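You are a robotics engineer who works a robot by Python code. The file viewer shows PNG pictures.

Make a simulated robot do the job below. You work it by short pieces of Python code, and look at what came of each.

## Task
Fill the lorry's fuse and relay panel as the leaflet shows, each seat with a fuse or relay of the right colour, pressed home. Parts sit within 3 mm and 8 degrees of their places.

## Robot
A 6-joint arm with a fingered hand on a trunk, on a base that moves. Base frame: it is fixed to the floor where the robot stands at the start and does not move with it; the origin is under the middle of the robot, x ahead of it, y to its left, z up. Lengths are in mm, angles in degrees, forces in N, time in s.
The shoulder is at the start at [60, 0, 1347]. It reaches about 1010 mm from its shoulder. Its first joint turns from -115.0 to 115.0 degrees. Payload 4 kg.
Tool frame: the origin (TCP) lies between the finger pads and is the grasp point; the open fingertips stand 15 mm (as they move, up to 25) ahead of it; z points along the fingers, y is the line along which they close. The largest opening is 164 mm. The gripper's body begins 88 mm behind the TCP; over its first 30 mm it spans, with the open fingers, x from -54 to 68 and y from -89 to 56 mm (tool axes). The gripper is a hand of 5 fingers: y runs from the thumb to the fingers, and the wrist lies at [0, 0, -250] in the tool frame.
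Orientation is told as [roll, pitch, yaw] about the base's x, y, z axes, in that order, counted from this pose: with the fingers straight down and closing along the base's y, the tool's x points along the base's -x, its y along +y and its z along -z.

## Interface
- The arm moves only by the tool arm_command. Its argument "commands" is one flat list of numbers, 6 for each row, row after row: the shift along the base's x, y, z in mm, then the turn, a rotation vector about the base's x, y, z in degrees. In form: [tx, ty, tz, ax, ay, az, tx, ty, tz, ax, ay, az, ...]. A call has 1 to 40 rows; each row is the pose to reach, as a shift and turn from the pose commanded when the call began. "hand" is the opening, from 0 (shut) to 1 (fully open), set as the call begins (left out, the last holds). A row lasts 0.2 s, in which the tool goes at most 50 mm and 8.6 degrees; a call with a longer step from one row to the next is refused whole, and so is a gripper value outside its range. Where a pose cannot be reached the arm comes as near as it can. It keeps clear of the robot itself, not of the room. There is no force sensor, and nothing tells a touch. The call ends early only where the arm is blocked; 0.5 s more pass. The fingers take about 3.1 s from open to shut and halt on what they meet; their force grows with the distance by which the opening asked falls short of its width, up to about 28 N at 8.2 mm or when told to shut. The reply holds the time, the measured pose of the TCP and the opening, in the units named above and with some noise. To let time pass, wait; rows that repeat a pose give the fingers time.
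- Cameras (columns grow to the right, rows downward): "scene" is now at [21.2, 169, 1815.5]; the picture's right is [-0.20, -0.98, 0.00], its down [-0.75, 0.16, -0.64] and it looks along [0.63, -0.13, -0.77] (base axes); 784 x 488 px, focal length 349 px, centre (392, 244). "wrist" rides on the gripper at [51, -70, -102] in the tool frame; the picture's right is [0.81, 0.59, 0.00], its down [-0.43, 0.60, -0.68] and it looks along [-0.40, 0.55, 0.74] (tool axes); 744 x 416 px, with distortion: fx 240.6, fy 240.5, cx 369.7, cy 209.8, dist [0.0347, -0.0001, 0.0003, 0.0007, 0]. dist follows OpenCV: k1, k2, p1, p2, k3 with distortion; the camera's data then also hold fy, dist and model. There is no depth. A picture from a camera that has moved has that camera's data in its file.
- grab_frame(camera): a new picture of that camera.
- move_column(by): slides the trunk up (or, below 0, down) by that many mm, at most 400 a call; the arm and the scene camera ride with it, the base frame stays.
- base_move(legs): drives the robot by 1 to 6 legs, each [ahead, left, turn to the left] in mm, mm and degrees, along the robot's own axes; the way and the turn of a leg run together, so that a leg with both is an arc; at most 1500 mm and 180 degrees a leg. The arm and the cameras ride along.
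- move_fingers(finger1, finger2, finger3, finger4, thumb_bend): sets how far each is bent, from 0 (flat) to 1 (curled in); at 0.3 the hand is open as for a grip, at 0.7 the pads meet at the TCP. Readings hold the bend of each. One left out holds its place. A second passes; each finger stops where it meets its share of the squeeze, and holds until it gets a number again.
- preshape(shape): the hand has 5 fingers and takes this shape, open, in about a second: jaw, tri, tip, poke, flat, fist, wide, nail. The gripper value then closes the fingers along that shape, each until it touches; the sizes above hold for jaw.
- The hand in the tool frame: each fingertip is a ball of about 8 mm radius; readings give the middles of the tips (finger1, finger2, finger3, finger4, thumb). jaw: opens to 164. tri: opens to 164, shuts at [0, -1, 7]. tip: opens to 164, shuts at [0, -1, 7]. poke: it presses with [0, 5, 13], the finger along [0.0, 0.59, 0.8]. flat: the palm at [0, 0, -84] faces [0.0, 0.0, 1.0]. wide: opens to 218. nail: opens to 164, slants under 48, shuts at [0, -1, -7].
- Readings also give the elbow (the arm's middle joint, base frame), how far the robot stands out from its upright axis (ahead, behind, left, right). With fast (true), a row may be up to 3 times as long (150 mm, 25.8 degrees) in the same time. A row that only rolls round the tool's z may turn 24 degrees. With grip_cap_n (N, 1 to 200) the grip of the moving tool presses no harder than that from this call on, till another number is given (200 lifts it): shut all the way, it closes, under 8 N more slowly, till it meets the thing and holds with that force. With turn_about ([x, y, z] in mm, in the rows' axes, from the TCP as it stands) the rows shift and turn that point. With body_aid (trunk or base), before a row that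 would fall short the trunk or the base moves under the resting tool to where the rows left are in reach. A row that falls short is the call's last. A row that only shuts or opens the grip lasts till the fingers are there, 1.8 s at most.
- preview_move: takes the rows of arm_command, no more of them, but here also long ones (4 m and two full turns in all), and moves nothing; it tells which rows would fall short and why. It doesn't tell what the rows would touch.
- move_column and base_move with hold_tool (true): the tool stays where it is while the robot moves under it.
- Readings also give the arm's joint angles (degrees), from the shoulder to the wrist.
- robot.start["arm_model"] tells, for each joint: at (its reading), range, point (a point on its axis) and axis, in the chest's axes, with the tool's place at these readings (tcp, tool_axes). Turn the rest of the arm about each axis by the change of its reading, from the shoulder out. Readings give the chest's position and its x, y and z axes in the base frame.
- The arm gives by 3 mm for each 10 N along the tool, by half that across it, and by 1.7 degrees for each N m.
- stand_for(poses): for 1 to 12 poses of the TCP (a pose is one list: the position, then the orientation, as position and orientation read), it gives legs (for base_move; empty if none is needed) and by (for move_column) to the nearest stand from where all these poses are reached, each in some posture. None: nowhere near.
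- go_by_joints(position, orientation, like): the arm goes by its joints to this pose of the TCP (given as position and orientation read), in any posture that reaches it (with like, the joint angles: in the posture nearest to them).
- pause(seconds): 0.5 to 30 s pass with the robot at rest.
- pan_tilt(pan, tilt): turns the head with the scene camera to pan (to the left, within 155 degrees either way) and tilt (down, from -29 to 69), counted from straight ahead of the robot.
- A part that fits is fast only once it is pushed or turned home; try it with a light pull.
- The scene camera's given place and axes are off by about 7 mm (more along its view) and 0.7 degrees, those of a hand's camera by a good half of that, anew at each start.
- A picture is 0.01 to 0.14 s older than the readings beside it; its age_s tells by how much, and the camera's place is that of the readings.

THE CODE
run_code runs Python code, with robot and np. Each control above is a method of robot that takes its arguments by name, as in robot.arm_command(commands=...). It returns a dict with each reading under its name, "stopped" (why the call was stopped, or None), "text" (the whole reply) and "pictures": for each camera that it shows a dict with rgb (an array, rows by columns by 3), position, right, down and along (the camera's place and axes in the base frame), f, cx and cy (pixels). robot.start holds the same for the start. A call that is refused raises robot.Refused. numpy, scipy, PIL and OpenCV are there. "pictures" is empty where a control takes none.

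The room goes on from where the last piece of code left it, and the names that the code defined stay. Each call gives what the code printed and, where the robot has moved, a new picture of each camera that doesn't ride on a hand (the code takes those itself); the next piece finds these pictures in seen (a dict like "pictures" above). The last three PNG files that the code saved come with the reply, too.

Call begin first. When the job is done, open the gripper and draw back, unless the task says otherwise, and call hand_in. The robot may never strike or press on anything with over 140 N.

Request:
begin()

```text
The code runs in /workdir/runs/start0.
time_s: 0.0
position: [358.5, -253.7, 1279.9]
orientation: [0.0, 0.0, 0.1]
width: 163.7
shape: jaw
bend: [0.3, 0.3, 0.3, 0.3, 0.3]
fingertips: [[84.3, -27.7, 6.7], [53.3, 72.6, 7.2], [-52.6, 72.4, 7.0], [-84.8, -27.7, 7.3], [0.7, -90.2, 6.8]]
joint angles: [40.5, -2.7, 0.0, 123.0, 0.0, 59.8, -130.5]
elbow: [75.2, -14.5, 1702.0]
trunk travel left (down, up): [-875.0, 115.0]
robot x, y, heading: [-1.7, 1.1, 0.0]
stands out: [454.0, 308.0, 308.0, 353.0]
chest position: [1.1, -0.1, 1346.3]
chest axes: [[1.0, 0.0, -0.0005], [0.0, 1.0, -0.0002], [0.0005, 0.0002, 1.0]]
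head pan, tilt: [-11.8, 50.2]
at 0 s; pictures: scene
```

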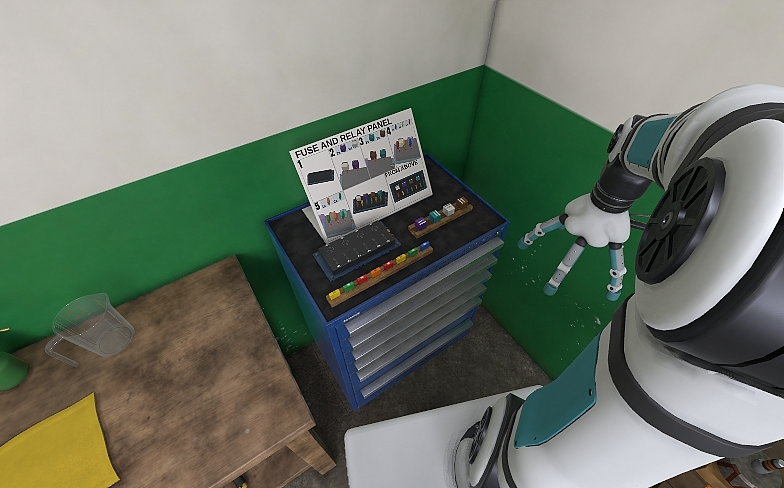

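```python
import numpy as np, cv2, json
from PIL import Image
print({k:(v if k!='pictures' else None) for k,v in robot.start.items()})
p=robot.start['pictures']['scene']
print({k:v for k,v in p.items() if k!='rgb'})
im=Image.fromarray(p['rgb']).crop((260,90,520,330)).resize((1300,1200),Image.LANCZOS); im.save('a.png')
r=robot.grab_frame(camera='wrist'); 
w=r['pictures']['wrist']; print({k:v for k,v in w.items() if k!='rgb'})
Image.fromarray(w['rgb']).save('w.png')
```

```text
{'stopped': None, 'text': 'time_s: 0.0\nposition: [358.5, -253.7, 1279.9]\norientation: [0.0, 0.0, 0.1]\nwidth: 163.7\nshape: jaw\nbend: [0.3, 0.3, 0.3, 0.3, 0.3]\nfingertips: [[84.3, -27.7, 6.7], [53.3, 72.6, 7.2], [-52.6, 72.4, 7.0], [-84.8, -27.7, 7.3], [0.7, -90.2, 6.8]]\njoint angles: [40.5, -2.7, 0.0, 123.0, 0.0, 59.8, -130.5]\nelbow: [75.2, -14.5, 1702.0]\ntrunk travel left (down, up): [-875.0, 115.0]\nrobot x, y, heading: [-1.7, 1.1, 0.0]\nstands out: [454.0, 308.0, 308.0, 353.0]\nchest position: [1.1, -0.1, 1346.3]\nchest axes: [[1.0, 0.0, -0.0005], [0.0, 1.0, -0.0002], [0.0005, 0.0002, 1.0]]\nhead pan, tilt: [-11.8, 50.2]', 'time_s': 0.0, 'position': [358.5, -253.7, 1279.9], 'orientation': [0.0, 0.0, 0.1], 'width': 163.7, 'shape': 'jaw', 'bend': [0.3, 0.3, 0.3, 0.3, 0.3], 'fingertips': [[84.3, -27.7, 6.7], [53.3, 72.6, 7.2], [-52.6, 72.4, 7.0], [-84.8, -27.7, 7.3], [0.7, -90.2, 6.8]], 'joint angles': [40.5, -2.7, 0.0, 123.0, 0.0, 59.8, -130.5], 'elbow': [75.2, -14.5, 1702.0], 'trunk travel left (down, up)': [-875.0, 115.0], 'robot x, y, heading': [-1.7, 1.1, 0.0], 'stands out': [454.0, 308.0, 308.0, 353.0], 'chest position': [1.1, -0.1, 1346.3], 'chest axes': [[1.0, 0.0, -0.0005], [0.0, 1.0, -0.0002], [0.0005, 0.0002, 1.0]], 'head pan, tilt': [-11.8, 50.2], 'pictures': None, 'arm_model':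 {'at': [40.51, -2.75, 0.0, 122.98, -0.01, 59.77, -130.51], 'range': [[-112.0, 112.0], [-18.0, 155.0], [0.0, 0.0], [2.0, 147.0], [-164.0, 164.0], [-81.0, 81.0], [-172.0, 172.0]], 'point': [[59.4, -0.2, -99.6], [59.4, -0.2, 0.4], [55.5, 3.0, 106.1], [75.9, -14.6, 354.6], [175.9, -99.9, 323.2], [356.5, -254.2, 184.8], [356.5, -254.2, 114.8]], 'axis': [[0.0005, 0.0002, -1.0], [0.6496, 0.7603, 0.0004], [0.0, 0.0, 0.0], [0.6496, 0.7603, 0.0004], [0.6571, -0.5612, -0.5032], [0.6496, 0.7603, 0.0003], [0.0004, 0.0001, -1.0]], 'slides': [False, False, False, False, False, False, False], 'tcp': [356.6, -254.2, -65.2], 'tool_axes': [[-1.0, -0.0001, -0.0004], [-0.0001, 1.0, 0.0001], [0.0004, 0.0001, -1.0]]}}
{'position': array([  21.2,  169. , 1815.5]), 'right': array([-2.046e-01, -9.788e-01,  3.000e-04]), 'down': array([-0.7523,  0.1571, -0.6399]), 'along': array([ 0.6263, -0.1311, -0.7685]), 'f': 348.8, 'cx': 392.0, 'cy': 244.0, 'age_s': 0.1}
{'position': array([ 306.4, -324.5, 1381.9]), 'right': array([-0.8093,  0.5874, -0.0012]), 'down': array([0.4312, 0.5955, 0.6778]), 'along': array([ 0.3989,  0.548 , -0.7352]), 'f': 240.6, 'cx': 369.7, 'cy': 209.8, 'fy': 240.5, 'dist': array([ 0.0347, -0.0001,  0.0003,  0.0007,  0.    ]), 'model': 'radial', 'age_s': 0.086}
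at 0 s; pictures: a.png, w.png
```

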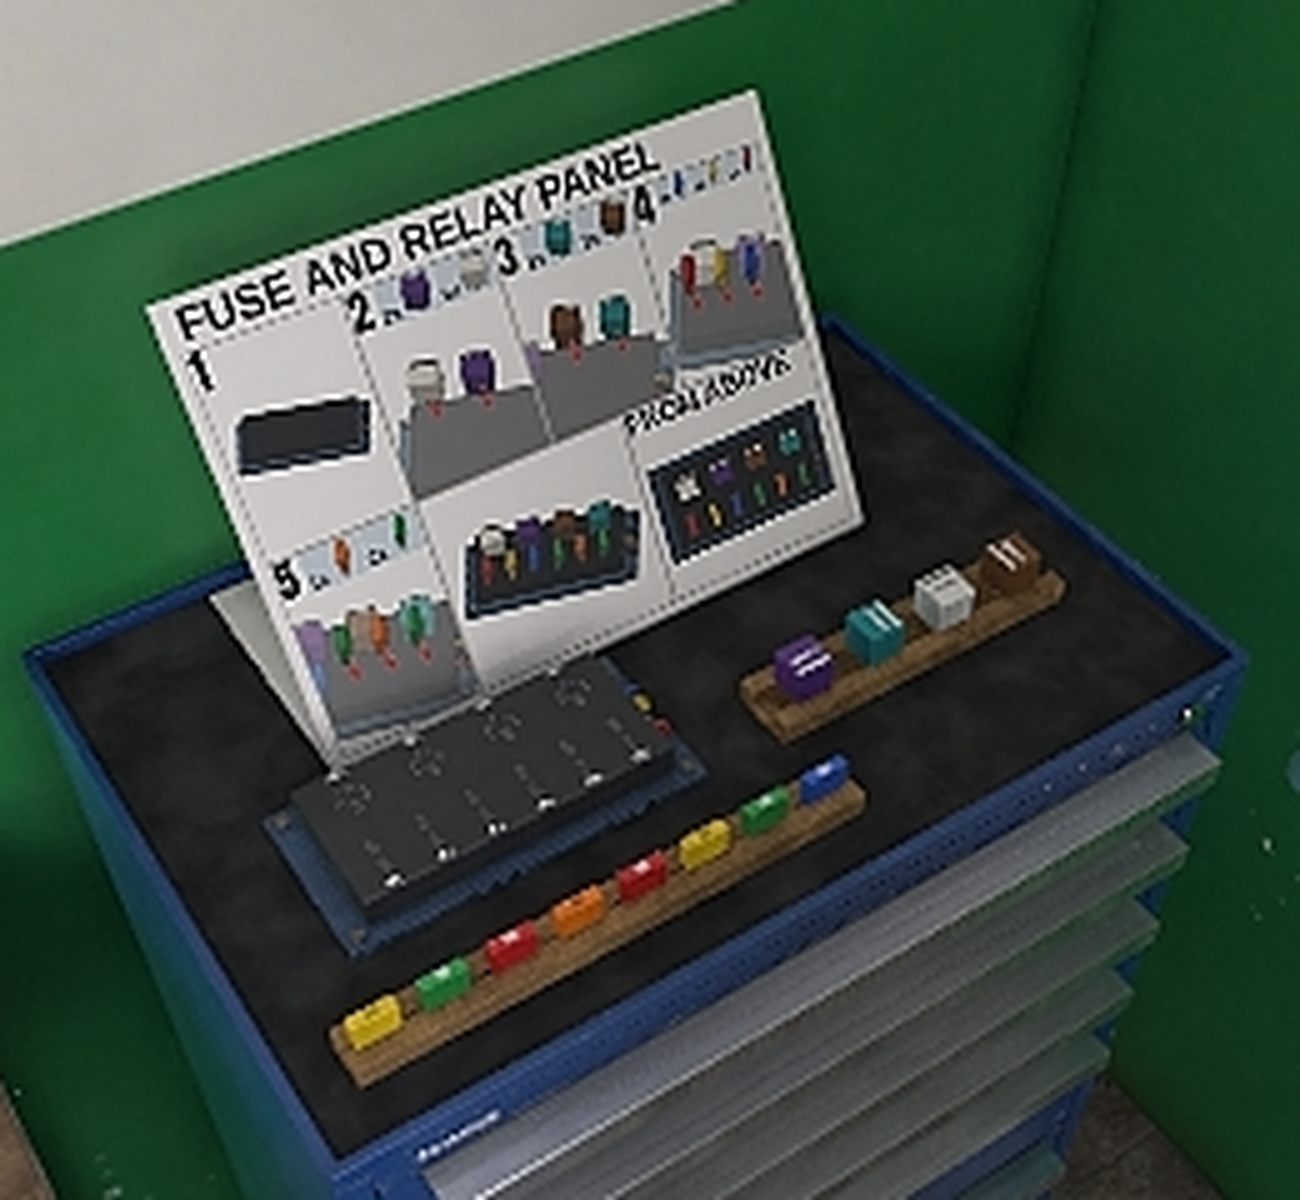

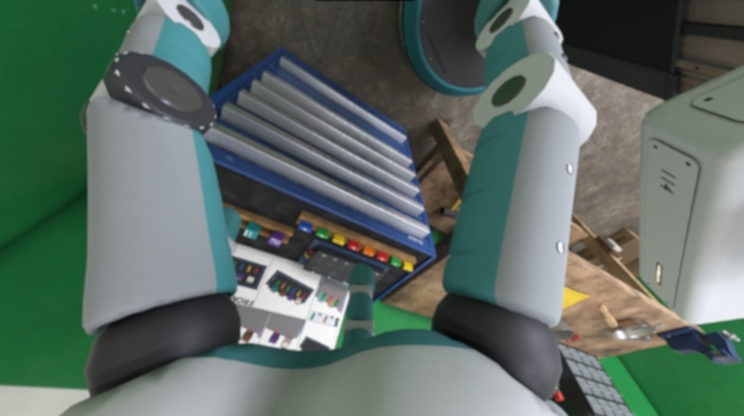

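```python
def K_of(c):
    return np.array([[c['f'],0,c['cx']],[0,c.get('fy',c['f']),c['cy']],[0,0,1.]])
def Rc(c): 
    R=np.array([c['right'],c['down'],c['along']],float).T
    U,S,Vt=np.linalg.svd(R); return U@Vt
def ray(c,u,v):
    d=c.get('dist')
    if d is not None:
        x,y=cv2.undistortPoints(np.array([[[u,v]]],float),K_of(c),np.array(d,float))[0,0]
    else: x,y=(u-c['cx'])/c['f'],(v-c['cy'])/c['f']
    r=Rc(c)@np.array([x,y,1]); return np.array(c['position'],float),r/np.linalg.norm(r)
def proj(c,P):
    P=np.atleast_2d(np.array(P,float)); X=(P-c['position'])@Rc(c)
    d=c.get('dist'); d=np.zeros(5) if d is None else np.array(d,float)
    return cv2.projectPoints(X,np.zeros(3),np.zeros(3),K_of(c),d)[0][:,0]
def tri(obs):
    A=np.zeros((3,3));b=np.zeros(3);rs=[ray(*o) for o in obs]
    for o,r in rs:
        M=np.eye(3)-np.outer(r,r);A+=M;b+=M@o
    P=np.linalg.solve(A,b)
    return P,[round(float(np.linalg.norm(np.cross(P-o,r))),1) for o,r in rs]
def onz(c,u,v,z):
    o,r=ray(c,u,v); return o+r*(z-o[2])/r[2]
np.set_printoptions(precision=1,suppress=True)
s0=p;w0=w
print(tri([(s0,334.5,294),(w0,408,266)]))
print(tri([(s0,425,245),(w0,304,227)]))
print(tri([(s0,421,223),(w0,276,238)]))
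print(tri([(s0,327,324),(w0,437,257)]))
```

```text
(array([563.1, 220.5, 976.7]), [3.0, 3.0])
(array([681.1, -74.1, 980.9]), [3.7, 3.7])
(array([772.3, -85.7, 979.7]), [1.3, 1.3])
(array([483.3, 250.8, 961.3]), [2.7, 2.7])
at 0 s; pictures: none, as the robot has not moved
```

```python
for n,(u,v),z in [('cab FL',(327,324),960),('cab FR',(509,222),960),('cab BL',(265,221),960),('cab BR',(427,154),960),
 ('panel FL',(331,281),955),('panel FR',(401,244),955),('panel BL',(313,254),955),
 ('leaf BL',(327,242),950),('leaf BR',(432,195),950),('purple',(421,223),980),('brown',(462,202),980),('table corner',(236,255),850),('table corner2',(315,425),850),('wall corner',(465,172),800)]:
    print(n,onz(s0,u,v,z))
r=robot.pan_tilt(pan=0,tilt=69)
Image.fromarray(r['pictures']['scene']['rgb']).save('a.png')
r=robot.pan_tilt(pan=70,tilt=55)
Image.fromarray(r['pictures']['scene']['rgb']).save('b.png')
r=robot.pan_tilt(pan=-80,tilt=50)
```

```text
cab FL [480.9 250.6 960. ]
cab FR [ 732.2 -382.5  960. ]
cab BL [905.  422.1 960. ]
cab BR [1155.3 -213.7  960. ]
panel FL [620.2 227.4 955. ]
panel FR [716.6  -6.1 955. ]
panel BL [733.2 273.  955. ]
leaf BL [777.9 226.  950. ]
leaf BR [ 924.9 -169.6  950. ]
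purple [770.4 -85.1 980. ]
brown [ 837.9 -249.7  980. ]
table corner [870.8 550.4 850. ]
table corner2 [267.8 315.  850. ]
wall corner [1200.1 -418.9  800. ]
Traceback (most recent call last):
  File "code3", line 7, in <module>
    Image.fromarray(r['pictures']['scene']['rgb']).save('a.png')
                    ~~~~~~~~~~~~~^^^^^^^^^
KeyError: 'scene'
at 1 s; pictures: scene
```

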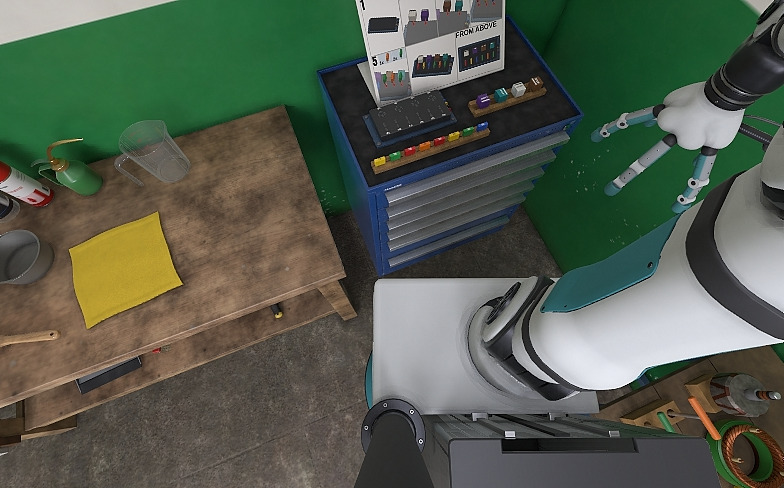

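```python
def snap(cam='scene'):
    return robot.grab_frame(camera=cam)['pictures'][cam]
def save(c,name,box=None,s=1):
    im=Image.fromarray(c['rgb'] if isinstance(c,dict) else c)
    if box: im=im.crop(box)
    if s!=1: im=im.resize((int(im.width*s),int(im.height*s)),Image.BICUBIC)
    im.save(name)
s1=seen['scene']
robot.pan_tilt(pan=70,tilt=55); save(snap(),'a.png')
robot.pan_tilt(pan=-80,tilt=40); save(snap(),'b.png')
robot.pan_tilt(pan=0,tilt=50)
print(onz(s1,345,277,850),onz(s1,356,317,0),onz(s1,381,276,0),onz(s1,510,220,0))
```

```text
[268.8 317.2 850. ] [300.2 369.2   0. ] [517.  244.3   0. ] [ 846.5 -483.2    0. ]
at 8 s; pictures: scene, a.png, b.png
```

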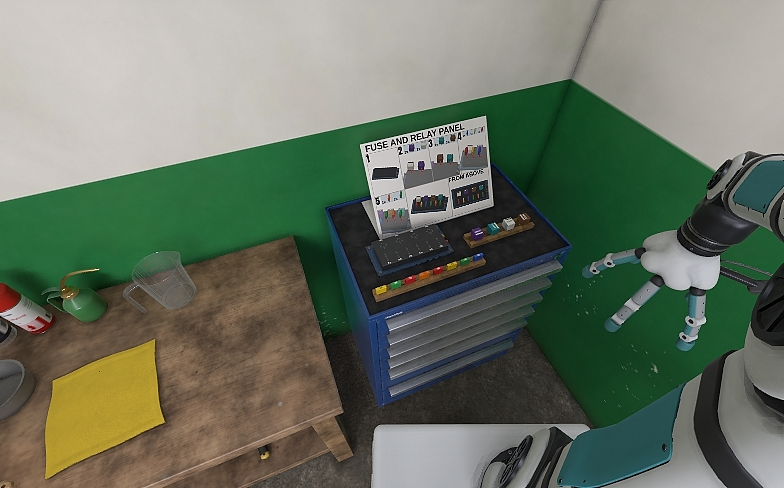

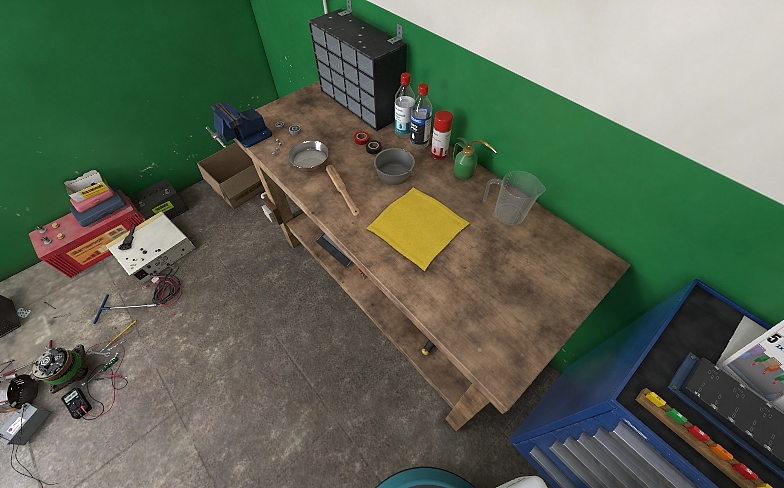

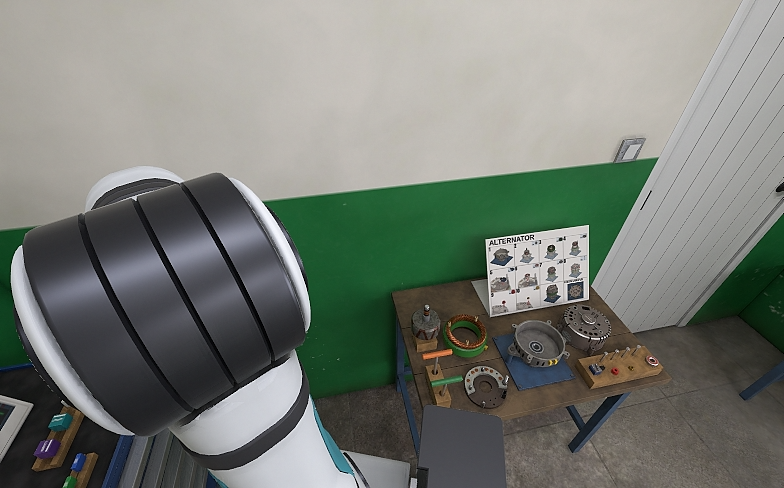

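```python
robot.pan_tilt(pan=-100,tilt=62); sb=snap(); save(sb,'b.png',s=1.5)
print({k:v for k,v in sb.items() if k!='rgb'})
robot.pan_tilt(pan=0,tilt=50)
```

```text
{'position': array([ -71.2,  118.6, 1800.1]), 'right': array([-1. ,  0.2,  0. ]), 'down': array([ 0.2,  0.9, -0.5]), 'along': array([-0.1, -0.5, -0.9]), 'f': 348.8, 'cx': 392.0, 'cy': 244.0, 'age_s': 0.109}
at 12 s; pictures: scene, b.png
```

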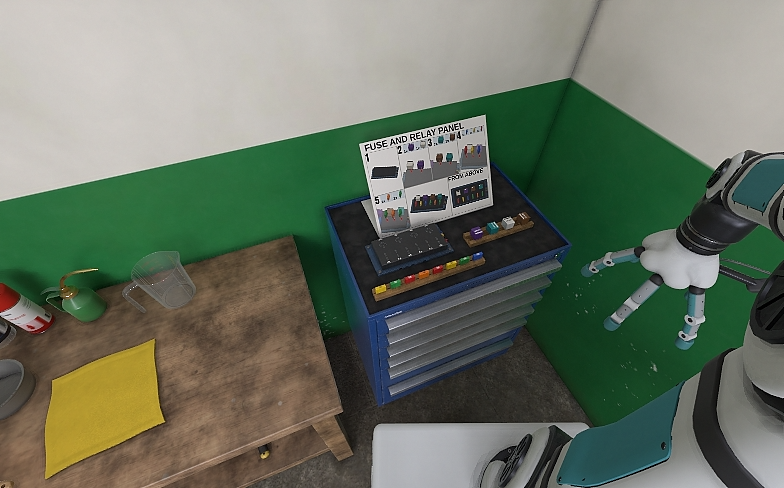

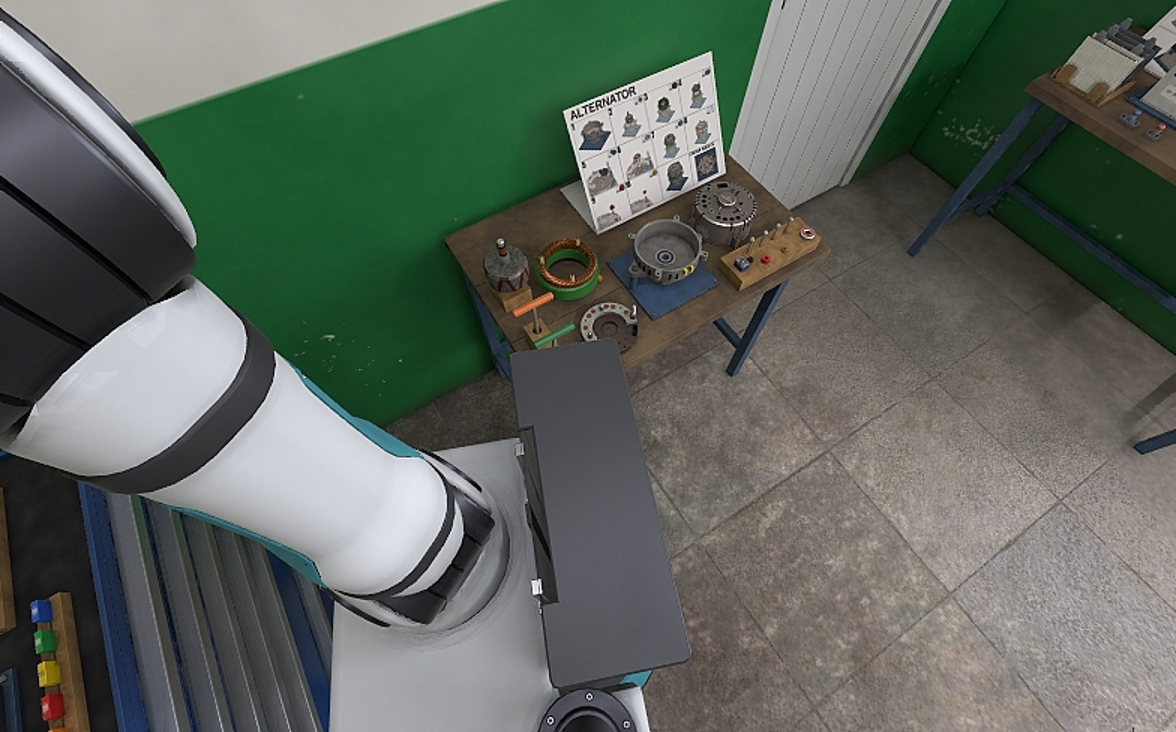

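```python
a=np.radians(21.6); N=np.array([np.cos(a),np.sin(a),0]); L=np.array([-np.sin(a),np.cos(a),0]); Z=np.array([0,0,1.])
def nl(P): return np.array([P@N,P@L,P[2]])
for n,(u,v),z in [('wall base',(390,422),0),('wall base2',(495,371),0),('leg',(730,375),0)]+[(k,uv,z) for z in (750,850) for k,uv in [('FL',(445,240)),('NR',(830,252)),('near edge',(628,370)),('left edge',(513,350))]]:
    print(n,nl(onz(sb,u/1.5,v/1.5,z)))
```

```text
wall base [ 217.6 -863.4    0. ]
wall base2 [-208.2 -849.9    0. ]
leg [-973.  -357.8    0. ]
FL [-194.7 -852.1  750. ]
NR [-1021.3  -295.4   750. ]
near edge [-388.4 -283.1  750. ]
left edge [-191.1 -466.1  750. ]
FL [-178.3 -758.   850. ]
NR [-926.2 -254.3  850. ]
near edge [-353.5 -243.2  850. ]
left edge [-175.  -408.7  850. ]
at 12 s; pictures: none, as the robot has not moved
```

```python
r=robot.base_move(legs=[[0,0,21.6],[100,-65,0],[50,-155,0]]); print(r['text'])
r=robot.pan_tilt(pan=10,tilt=55)
```

```text
time_s: 15.9
position: [647.2, -250.6, 1281.4]
orientation: [0.0, 0.1, 21.8]
width: 163.7
shape: jaw
bend: [0.3, 0.3, 0.3, 0.3, 0.3]
fingertips: [[84.3, -27.7, 6.7], [53.3, 72.6, 7.2], [-52.6, 72.4, 7.0], [-84.8, -27.7, 7.3], [0.7, -90.2, 6.8]]
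joint angles: [40.5, -2.7, 0.0, 122.9, 0.0, 59.8, -130.5]
elbow: [298.6, -132.9, 1698.3]
trunk travel left (down, up): [-875.0, 115.0]
robot x, y, heading: [218.2, -147.9, 22.0]
stands out: [455.0, 336.0, 310.0, 353.0]
chest position: [220.3, -147.3, 1346.6]
chest axes: [[0.9283, 0.3719, -0.0007], [-0.3719, 0.9283, 0.0003], [0.0007, 0.0, 1.0]]
head pan, tilt: [0.0, 50.1]
at 17 s; pictures: scene
```

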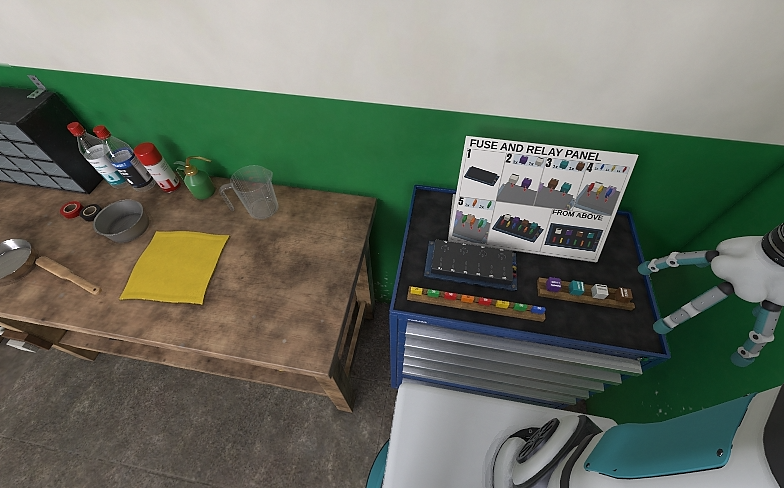

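```python
r=robot.move_column(by=-200,hold_tool=True); print(r['text'])
robot.pan_tilt(pan=-14,tilt=48)
s2=snap(); save(s2,'a.png',(230,90,560,370),4)
r=robot.preshape(shape='tip'); print(r['fingertips'],r['bend'],r['width'])
save(snap('wrist'),'w.png')
```

```text
time_s: 19.5
position: [646.1, -249.8, 1282.5]
orientation: [-0.1, 0.0, 21.8]
width: 163.7
shape: jaw
bend: [0.3, 0.3, 0.3, 0.3, 0.3]
fingertips: [[84.3, -27.7, 6.7], [53.3, 72.6, 7.2], [-52.6, 72.4, 7.0], [-84.8, -27.7, 7.3], [0.7, -90.2, 6.8]]
joint angles: [40.5, -8.3, 0.0, 110.0, 0.0, 78.3, -130.5]
elbow: [263.3, -123.1, 1577.2]
out of reach, approached as far as the arm can: row 1
trunk travel left (down, up): [-748.0, 242.0]
robot x, y, heading: [218.1, -147.9, 22.0]
stands out: [455.0, 336.0, 310.0, 353.0]
chest position: [219.0, -147.2, 1220.8]
chest axes: [[0.9283, 0.3719, -0.0004], [-0.3719, 0.9283, -0.0003], [0.0003, 0.0004, 1.0]]
head pan, tilt: [10.1, 55.1]
[[111.0, -35.7, -9.2], [53.3, 72.6, 7.2], [-52.6, 72.4, 7.0], [-111.1, -36.3, -9.2], [0.7, -90.2, 6.8]] [0.0, 0.3, 0.3, 0.0, 0.21] 163.7
at 22 s; pictures: scene, a.png, w.png
```

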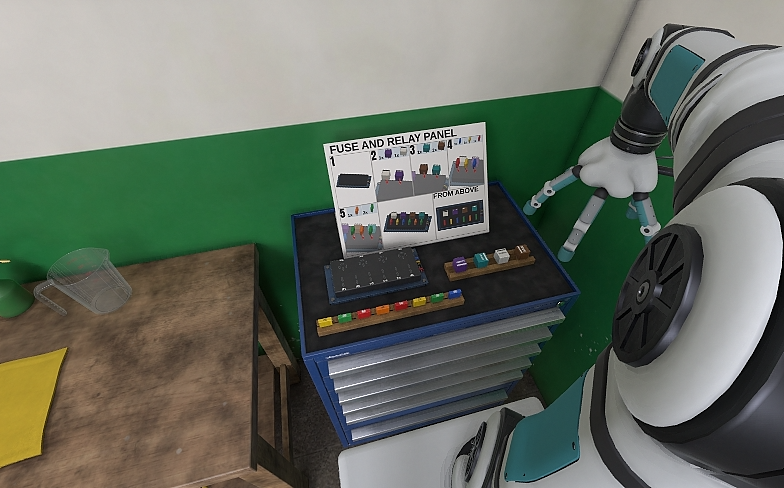

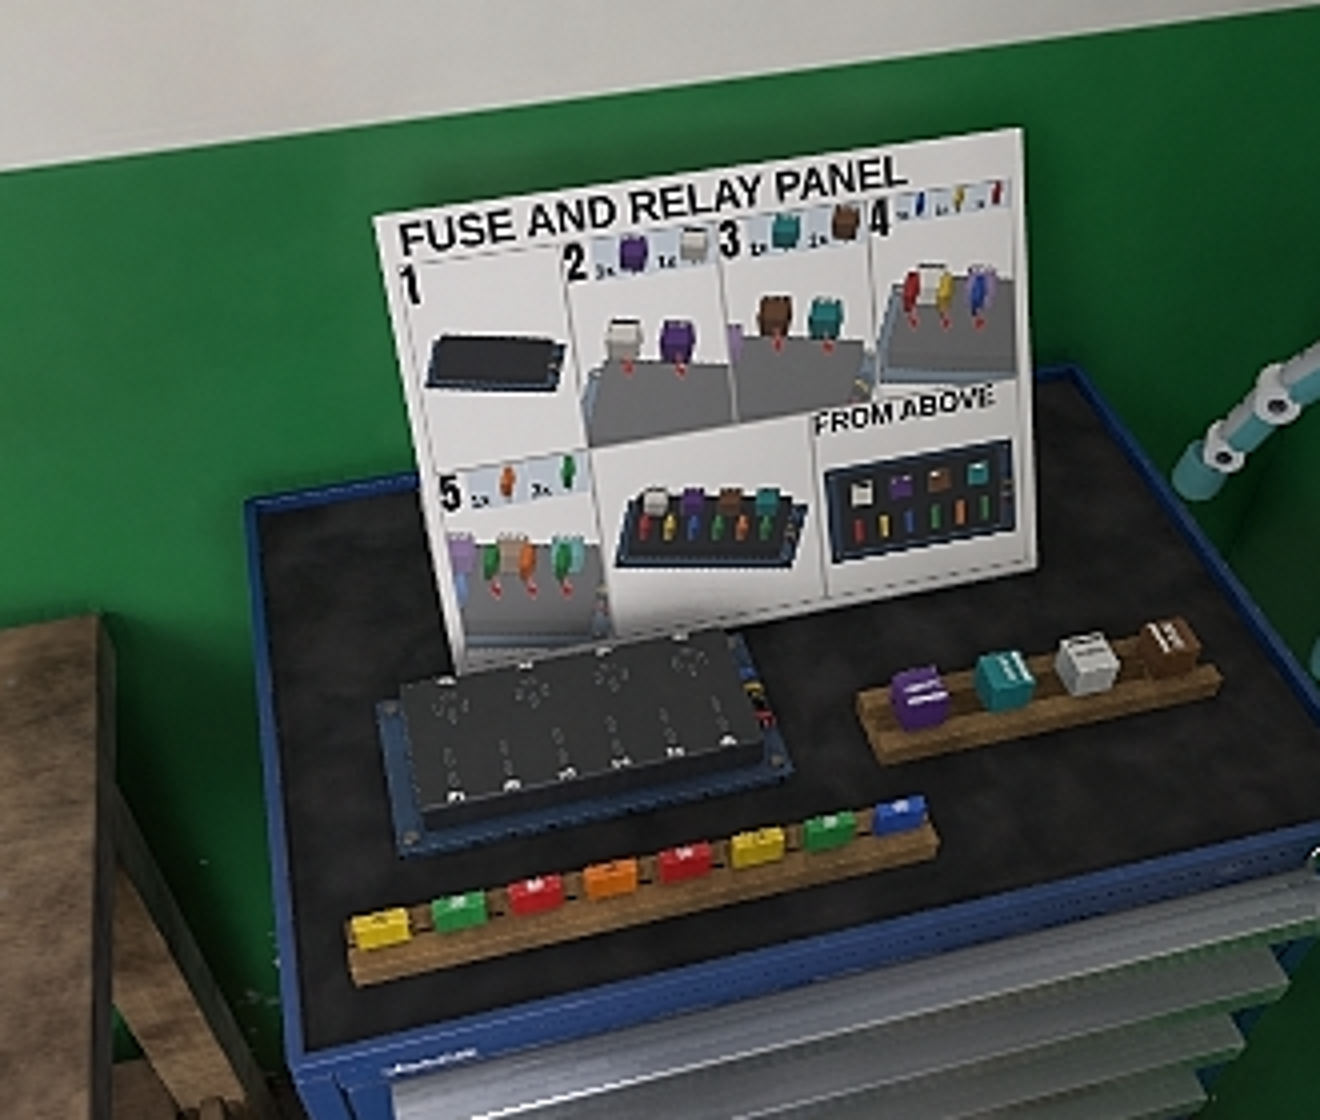

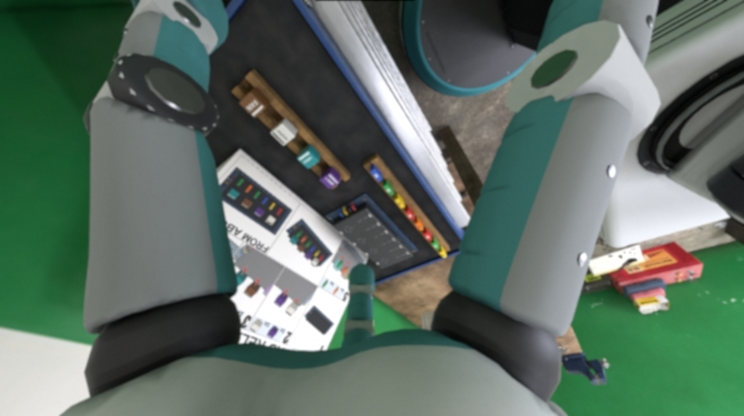

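```python
def grip(w,n=3,**k):
    return robot.arm_command(commands=[0]*6*n,hand=float(np.clip(w/164,0,1)),**k)
ims=[]
for sh in ['tip','nail','tri']:
    robot.preshape(shape=sh)
    for wd in [60,40,28,18,9,0]:
        r=grip(wd,n=6 if wd!=60 else 12)
        print(sh,wd,r['width'],r['fingertips'],r['bend'])
        if wd in(28,9): ims.append(snap('wrist')['rgb'])
print(r['text'], r['pictures'].keys())
save(np.vstack([np.hstack(ims[i:i+2]) for i in (0,2,4)]),'w.png')
```

```text
tip 60 61.1 [[112.9, -36.4, -10.4], [22.1, 31.5, 6.1], [-21.5, 31.2, 6.0], [-112.4, -37.5, -10.7], [0.4, -37.6, 6.7]] [0.0, 0.55, 0.55, 0.0, 0.55]
tip 40 40.1 [[112.0, -37.1, -10.3], [16.1, 22.3, 6.8], [-16.1, 22.9, 7.3], [-112.2, -36.4, -10.5], [0.4, -28.1, 5.7]] [0.0, 0.6, 0.6, 0.0, 0.6]
tip 28 29.2 [[113.0, -37.1, -11.4], [13.0, 18.4, 7.8], [-13.0, 17.8, 6.3], [-113.6, -36.8, -12.3], [-0.6, -22.2, 6.6]] [0.0, 0.63, 0.63, 0.0, 0.63]
tip 18 18.3 [[112.9, -36.7, -11.8], [9.2, 12.9, 6.7], [-9.9, 13.0, 5.7], [-112.6, -37.2, -10.7], [0.0, -17.5, 5.6]] [0.0, 0.66, 0.66, 0.0, 0.65]
tip 9 10.8 [[108.8, -35.7, -6.4], [7.2, 9.9, 5.4], [-6.8, 10.0, 5.9], [-108.5, -36.0, -6.8], [-0.4, -12.3, 5.3]] [0.08, 0.68, 0.68, 0.08, 0.67]
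tip 0 0.0 [[99.3, -32.1, 0.3], [6.4, 3.1, 9.7], [-4.8, 3.2, 9.6], [-95.3, -31.1, 3.0], [-0.1, -2.1, 2.8]] [0.17, 0.68, 0.68, 0.2, 0.7]
nail 60 58.9 [[112.1, -36.2, -9.6], [22.2, 29.9, -0.7], [-22.4, 30.9, -0.8], [-110.6, -35.5, -9.1], [0.4, -38.5, -0.7]] [0.0, 0.57, 0.57, 0.0, 0.49]
nail 40 39.5 [[113.2, -37.6, -11.0], [16.2, 20.9, -7.1], [-15.9, 23.6, -8.2], [-113.2, -37.1, -11.2], [0.6, -27.9, -7.3]] [0.0, 0.65, 0.65, 0.0, 0.55]
nail 28 27.2 [[110.3, -35.7, -8.2], [12.3, 17.3, -7.1], [-14.0, 17.6, -7.6], [-113.2, -37.1, -11.2], [0.5, -21.5, -6.8]] [0.01, 0.7, 0.69, 0.0, 0.57]
nail 18 18.8 [[112.2, -36.0, -10.5], [9.9, 13.6, -6.7], [-9.8, 12.7, -8.6], [-110.6, -36.6, -8.8], [-0.5, -16.5, -8.0]] [0.0, 0.72, 0.72, 0.0, 0.6]
nail 9 8.1 [[113.6, -37.4, -11.1], [7.6, 9.8, -6.3], [-6.5, 10.7, -7.1], [-111.3, -36.5, -10.5], [-0.4, -11.5, -7.2]] [0.0, 0.73, 0.73, 0.0, 0.62]
nail 0 0.1 [[97.1, -30.3, 1.8], [6.4, 4.3, -8.0], [-7.3, 4.2, -8.3], [-97.8, -31.8, 0.6], [0.2, -5.5, -8.1]] [0.2, 0.75, 0.75, 0.19, 0.91]
tri 60 60.8 [[113.8, -36.8, -10.3], [22.1, 30.7, 6.2], [-21.9, 30.1, 6.3], [-113.4, -36.8, -10.9], [0.0, -37.5, 5.3]] [0.0, 0.55, 0.56, 0.0, 0.55]
tri 40 39.7 [[113.8, -36.8, -10.3], [16.5, 23.0, 7.1], [-16.0, 21.5, 6.5], [-111.5, -35.9, -9.3], [0.5, -27.5, 7.6]] [0.0, 0.6, 0.61, 0.0, 0.6]
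tri 28 28.5 [[112.5, -36.5, -10.2], [13.3, 17.6, 7.7], [-12.9, 17.5, 5.4], [-111.5, -36.1, -9.7], [-0.3, -21.7, 6.0]] [0.0, 0.63, 0.63, 0.0, 0.63]
tri 18 17.6 [[113.3, -36.4, -11.5], [10.3, 12.8, 6.2], [-10.4, 13.7, 7.0], [-111.6, -36.8, -9.3], [0.2, -17.0, 6.3]] [0.0, 0.66, 0.66, 0.0, 0.66]
tri 9 8.9 [[111.2, -36.4, -9.0], [7.5, 10.3, 7.3], [-6.9, 9.8, 5.1], [-113.2, -36.1, -10.4], [0.5, -12.0, 7.6]] [0.0, 0.68, 0.68, 0.0, 0.68]
tri 0 0.0 [[97.4, -32.3, 1.2], [5.7, 4.8, 8.6], [-5.4, 4.6, 8.7], [-91.9, -30.4, 4.1], [-0.9, -2.0, 3.8]] [0.2, 0.68, 0.68, 0.25, 0.7]
time_s: 69.0
position: [646.0, -249.6, 1280.7]
orientation: [0.0, 0.1, 21.8]
width: 0.0
shape: tri
bend: [0.2, 0.68, 0.68, 0.25, 0.7]
fingertips: [[97.4, -32.3, 1.2], [5.7, 4.8, 8.6], [-5.4, 4.6, 8.7], [-91.9, -30.4, 4.1], [-0.9, -2.0, 3.8]]
joint angles: [40.5, -8.3, 0.0, 110.1, 0.0, 78.2, -130.5]
elbow: [263.3, -123.1, 1577.2]
joints allow a turn about the tool's z of: [300.0, -40.0]
trunk travel left (down, up): [-748.0, 242.0]
robot x, y, heading: [218.1, -147.9, 22.0]
stands out: [462.0, 336.0, 310.0, 350.0]
chest position: [219.0, -147.2, 1220.9]
chest axes: [[0.9283, 0.3719, -0.0004], [-0.3719, 0.9283, -0.0002], [0.0003, 0.0004, 1.0]]
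head pan, tilt: [-14.1, 48.1] dict_keys([])
at 69 s; pictures: scene, w.png
```

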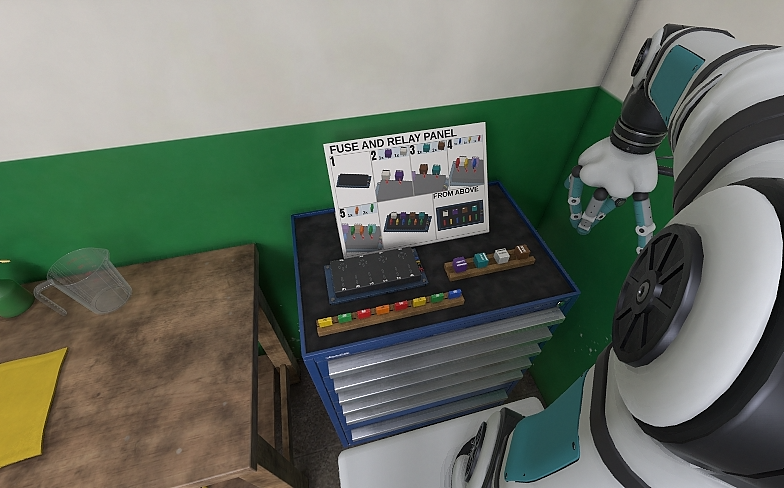

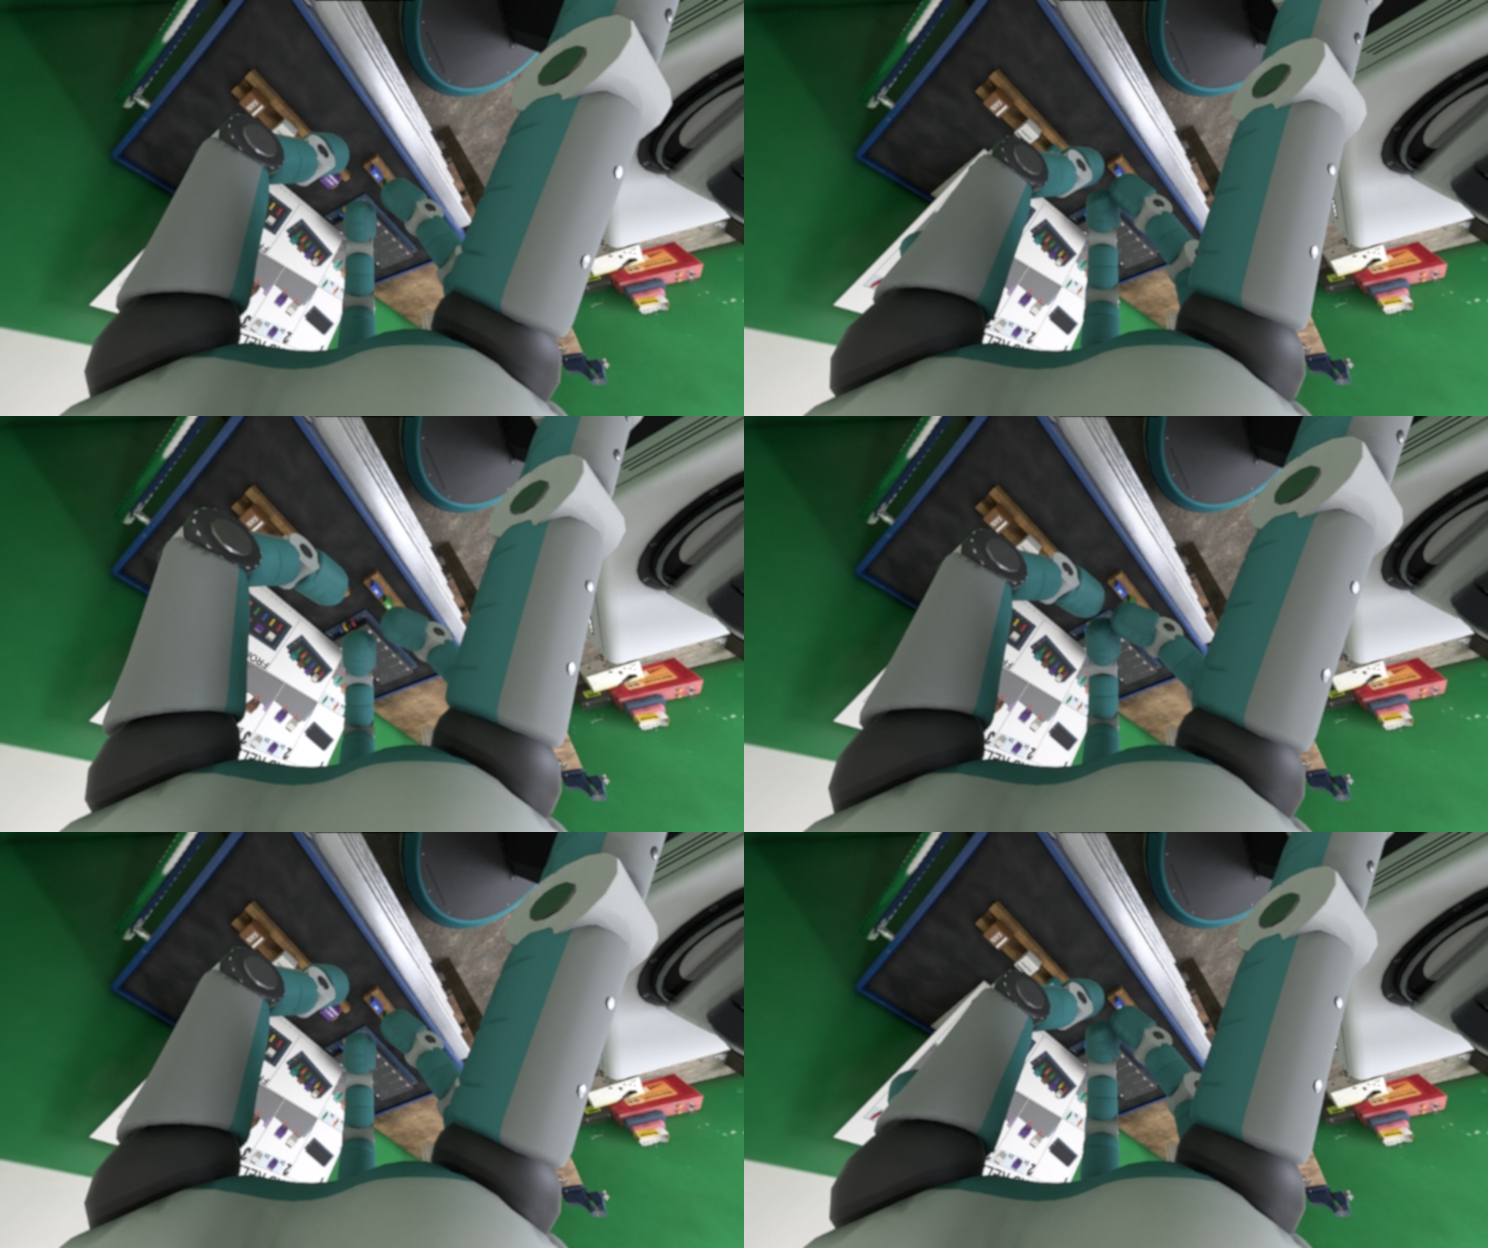

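```python
from scipy.spatial.transform import Rotation as Rot
for n,a0,a2 in [('TL',(289.5,151),(323.5,144)),('TR',(411,108),(485.5,122)),('BR',(432.5,194.5),(489.5,232)),('BL',(327,242),(344.5,258)),
  ('cabFL',(327,324),(303,357)),('cabFR',(509,222),(580,292)),('yellow',(334.5,293),(325,319.5)),('blue',(425,244),(455,291.5)),('purple',(421.5,221),(460.5,261.5)),('brown',(462,200),(522,248.5)),
  ('pFL',(333,273.5),(335.5,293)),('pBL',(318,248),(330,261)),('pFR',(394.5,240),(420.5,274))]:
    P,e=tri([(s0,*a0),(s2,*a2)]); print(n,nl(P),e)
A0=21.6
RW=Rot.from_euler('z',A0,degrees=True).as_matrix()   # W->base
R0=np.diag([-1.,1,-1])
def Rtool(o): return Rot.from_euler('xyz',o,degrees=True).as_matrix()@R0
ST={}
def upd(r): ST['r']=r; return r
def measured(r=None):
    r=r or ST['r']; return np.array(r['position'],float),Rtool(r['orientation'])
def sync():
    ps=[];Rs=[]
    for i in range(3):
        r=robot.pause(seconds=0.5); P,R=measured(r); ps.append(P);Rs.append(R)
    upd(r); ST['P']=np.mean(ps,0); ST['R']=Rot.from_matrix(Rs).mean().as_matrix()
def Wpose(r=None):
    P,R=measured(r); return RW.T@P, Rot.from_matrix(RW.T@R@R0).as_euler('xyz',degrees=True)
def rows_to(Pw,yaw,roll=0,pitch=0,step=30,astep=7,Rw=None):
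    P=RW@np.array(Pw,float); R=RW@(Rtool([roll,pitch,yaw]) if Rw is None else Rw)
    d=P-ST['P']; rv=Rot.from_matrix(R@ST['R'].T).as_rotvec(degrees=True)
    n=int(max(1,np.ceil(np.linalg.norm(d)/step),np.ceil(np.linalg.norm(rv)/astep)))
    return [list(d*k/n)+list(rv*k/n) for k in range(1,n+1)],P,R
def go(Pw,yaw,roll=0,pitch=0,step=30,astep=7,hold=1,Rw=None,quiet=False,**k):
    rows,P,R=rows_to(Pw,yaw,roll,pitch,step,astep,Rw)
    rows+= [rows[-1]]*hold
    assert len(rows)<=40,len(rows)
    r=upd(robot.arm_command(commands=[float(x) for row in rows for x in row],**k))
    ST['P'],ST['R']=P,R
    bad=r['stopped'] or 'out of reach' in r['text'] or 'short' in r['text']
    if bad:
        print('!!',r['stopped'],r['text']); sync(); raise RuntimeError('move fell short')
    if not quiet: print('at',*Wpose(),'w',r['width'],'q',r['joint angles'])
    return r
def prev(Pw,yaw,roll=0,pitch=0):
    rows,P,R=rows_to(Pw,yaw,roll,pitch)
    return robot.preview_move(commands=[float(x) for row in rows for x in row])['text']
robot.preshape(shape='jaw'); sync(); print(Wpose())
print(prev([660,-330,1130],-54))
```

```text
TL [ 946.7  -70.  1218.3] [0.6, 0.6]
TR [ 965.1 -509.8 1208.2] [0.4, 0.4]
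BR [ 813.  -515.   931.1] [1.0, 1.0]
BL [791.3 -72.1 963.7] [2.9, 2.9]
cabFL [530.5  57.  971.7] [2.4, 2.4]
cabFR [ 560.5 -661.5  920. ] [0.9, 0.9]
yellow [598.6  -0.9 986.1] [0.1, 0.1]
blue [ 600.  -315.3  987.7] [0.9, 0.9]
purple [ 677.2 -358.   997.9] [0.9, 0.9]
brown [ 684.  -536.   992.8] [1.1, 1.1]
pFL [679.2 -33.1 961.7] [2.2, 2.2]
pBL [769.9 -33.1 984.6] [0.9, 0.9]
pFR [ 679.3 -253.8  971.8] [1.3, 1.3]
(array([ 508.8, -469.9, 1280.7]), array([0. , 0.1, 0.2]))
every row is in reach
fingertips at the last pose, as now bent (base frame): [[647.0, -43.0, 1125.0], [729.0, 25.0, 1124.0], [819.0, -32.0, 1124.0], [793.0, -135.0, 1125.0], [687.0, -141.0, 1125.0]]
at 72 s; pictures: scene
```

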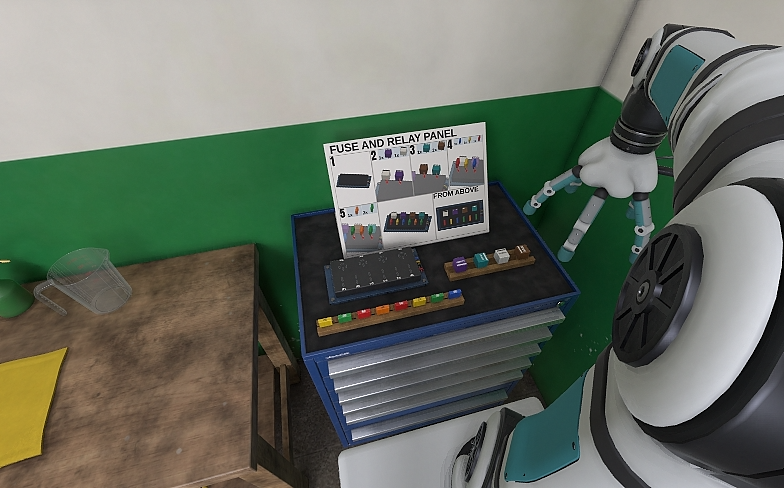

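```python
VIEWS=[]
def wsnap(tag='',n=1):
    cs=[];rs=[]
    for i in range(n):
        r=robot.grab_frame(camera='wrist'); cs.append(r['pictures']['wrist']); rs.append(r)
    c=dict(cs[-1]); 
    if n>1: c['rgb']=np.mean([x['rgb'].astype(np.float32) for x in cs],0).round().astype(np.uint8)
    for k in ('position','right','down','along'): c[k]=np.mean([x[k] for x in cs],0)
    c['tag']=tag; c['cmdP']=ST['P'].copy(); c['cmdR']=ST['R'].copy(); c['all']=[{k:x[k] for k in ('position','right','down','along')} for x in cs]
    c['reads']=[{k:v for k,v in x.items() if k not in('pictures','text')} for x in rs]
    VIEWS.append(c); return c
go([640,-430,1200],-54)
go([710,-430,1095],-54)
c=wsnap('leaf',4); print(c['reads'][0]); 
np.set_printoptions(precision=4,suppress=True)
for x in c['all']: print(x)
np.set_printoptions(precision=2,suppress=True)
save(c,'w.png',(170,0,570,360),3.5)
```

```text
at [ 639.  -431.4 1201.1] [ -0.3   0.  -54. ] w 162.7 q [26.6, 8.3, 0.0, 103.3, -0.3, 68.5, -62.3]
at [ 708.1 -431.5 1095. ] [ -0.3   0.  -54. ] w 162.7 q [23.4, 23.9, 0.0, 98.0, -0.3, 58.2, -59.0]
{'stopped': None, 'taken': ''}
{'position': array([ 737.8, -172.6, 1197.7]), 'right': array([-0.3672,  0.9302, -0.0039]), 'down': array([0.6866, 0.2738, 0.6735]), 'along': array([ 0.6275,  0.2446, -0.7392])}
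{'position': array([ 737.8, -172.6, 1197.7]), 'right': array([-0.3672,  0.9302, -0.0039]), 'down': array([0.6866, 0.2738, 0.6735]), 'along': array([ 0.6275,  0.2446, -0.7392])}
{'position': array([ 737.8, -172.6, 1197.7]), 'right': array([-0.3672,  0.9302, -0.0039]), 'down': array([0.6866, 0.2738, 0.6735]), 'along': array([ 0.6275,  0.2446, -0.7392])}
{'position': array([ 737.8, -172.6, 1197.7]), 'right': array([-0.3672,  0.9302, -0.0039]), 'down': array([0.6866, 0.2738, 0.6735]), 'along': array([ 0.6275,  0.2446, -0.7392])}
at 76 s; pictures: scene, w.png
```

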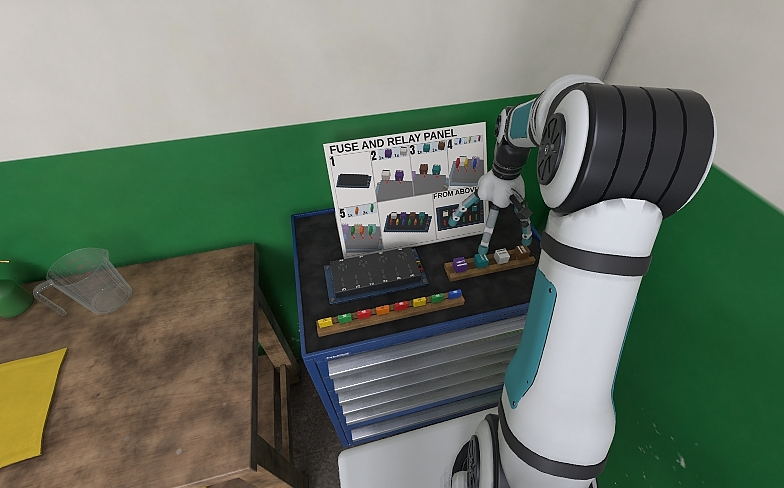

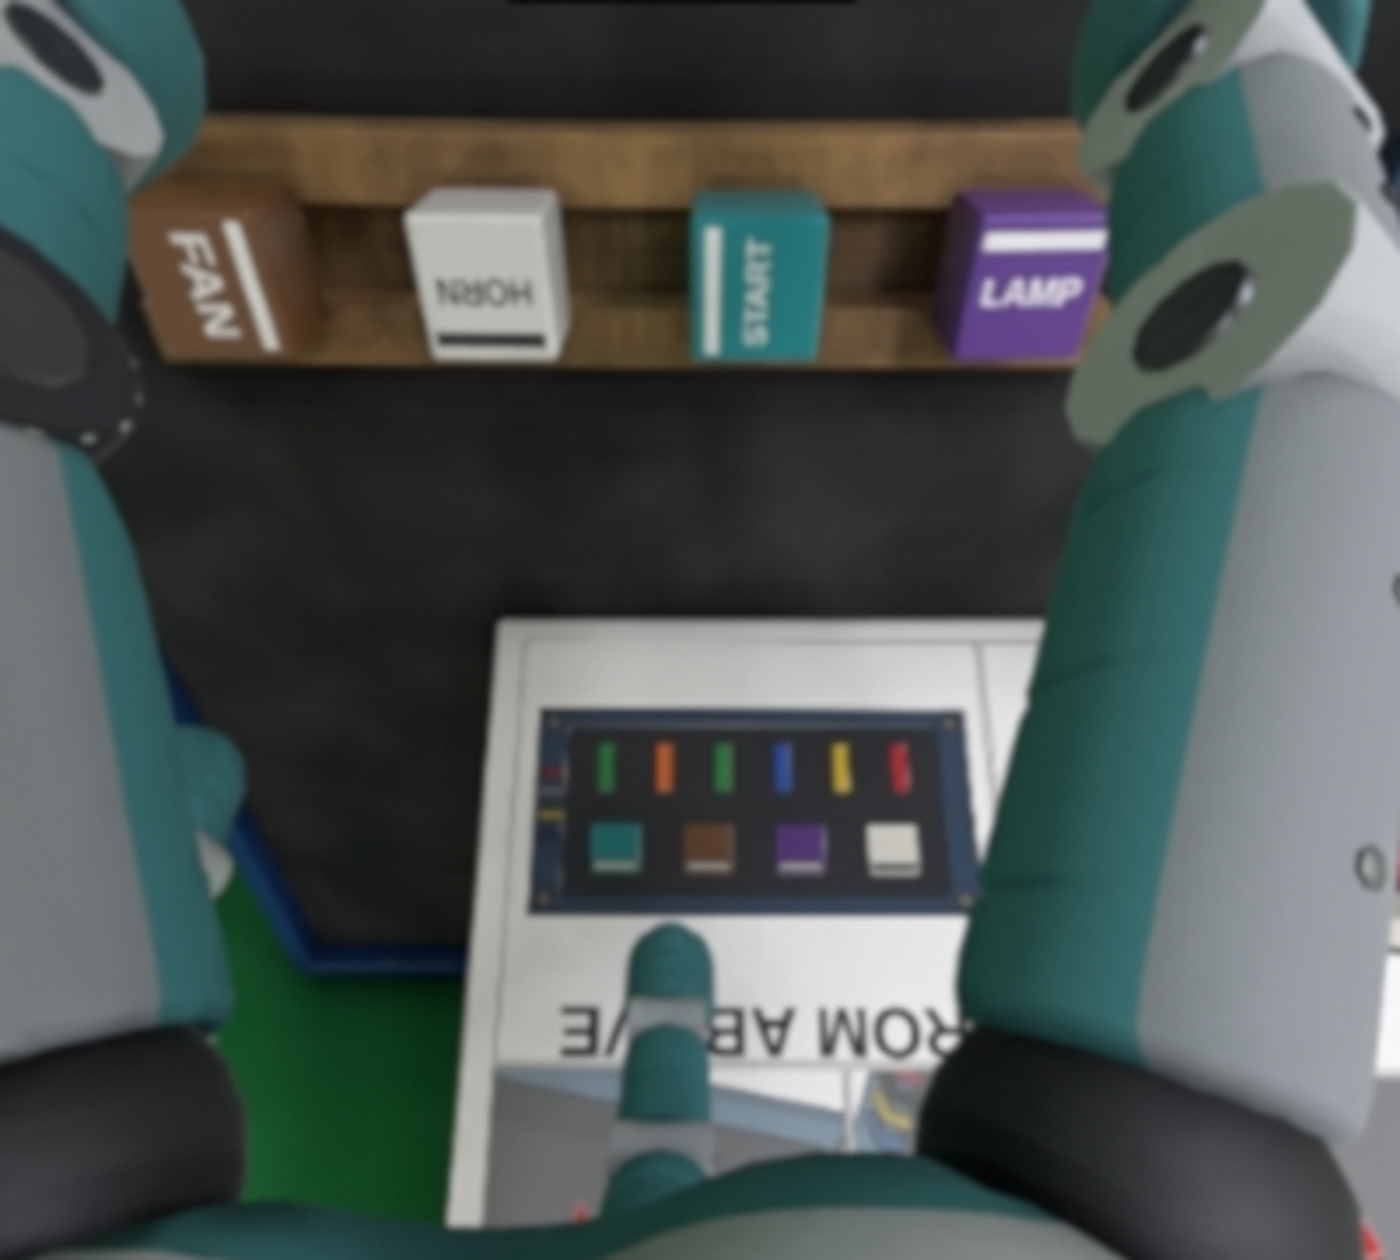

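```python
go([700,-300,1095],-54)
c=wsnap('leaf2',3); save(np.rot90(c['rgb'],2),'a.png',(174,56,574,416),3)
go([720,-145,1080],-54)
c=wsnap('p0',3); save(np.rot90(c['rgb'],2),'b.png',(174,56,574,416),3)
go([715,-145,1040],-54)
c=wsnap('p1',3); save(np.rot90(c['rgb'],2),'w.png',(174,56,574,416),3.5)
```

```text
at [ 698.85 -300.79 1096.3 ] [ -0.4  -0.1 -54. ] w 162.7 q [9.8, 17.4, 0.0, 107.6, -0.3, 55.2, -45.5]
at [ 716.78 -144.4  1080.2 ] [ -0.4  -0.1 -54. ] w 162.7 q [-7.9, 20.9, 0.0, 104.8, -0.2, 54.5, -27.7]
at [ 713.81 -145.38 1041.3 ] [ -0.3   0.  -54. ] w 162.7 q [-7.9, 23.9, 0.0, 107.0, -0.2, 49.3, -27.8]
at 81 s; pictures: scene, a.png, b.png, w.png
```

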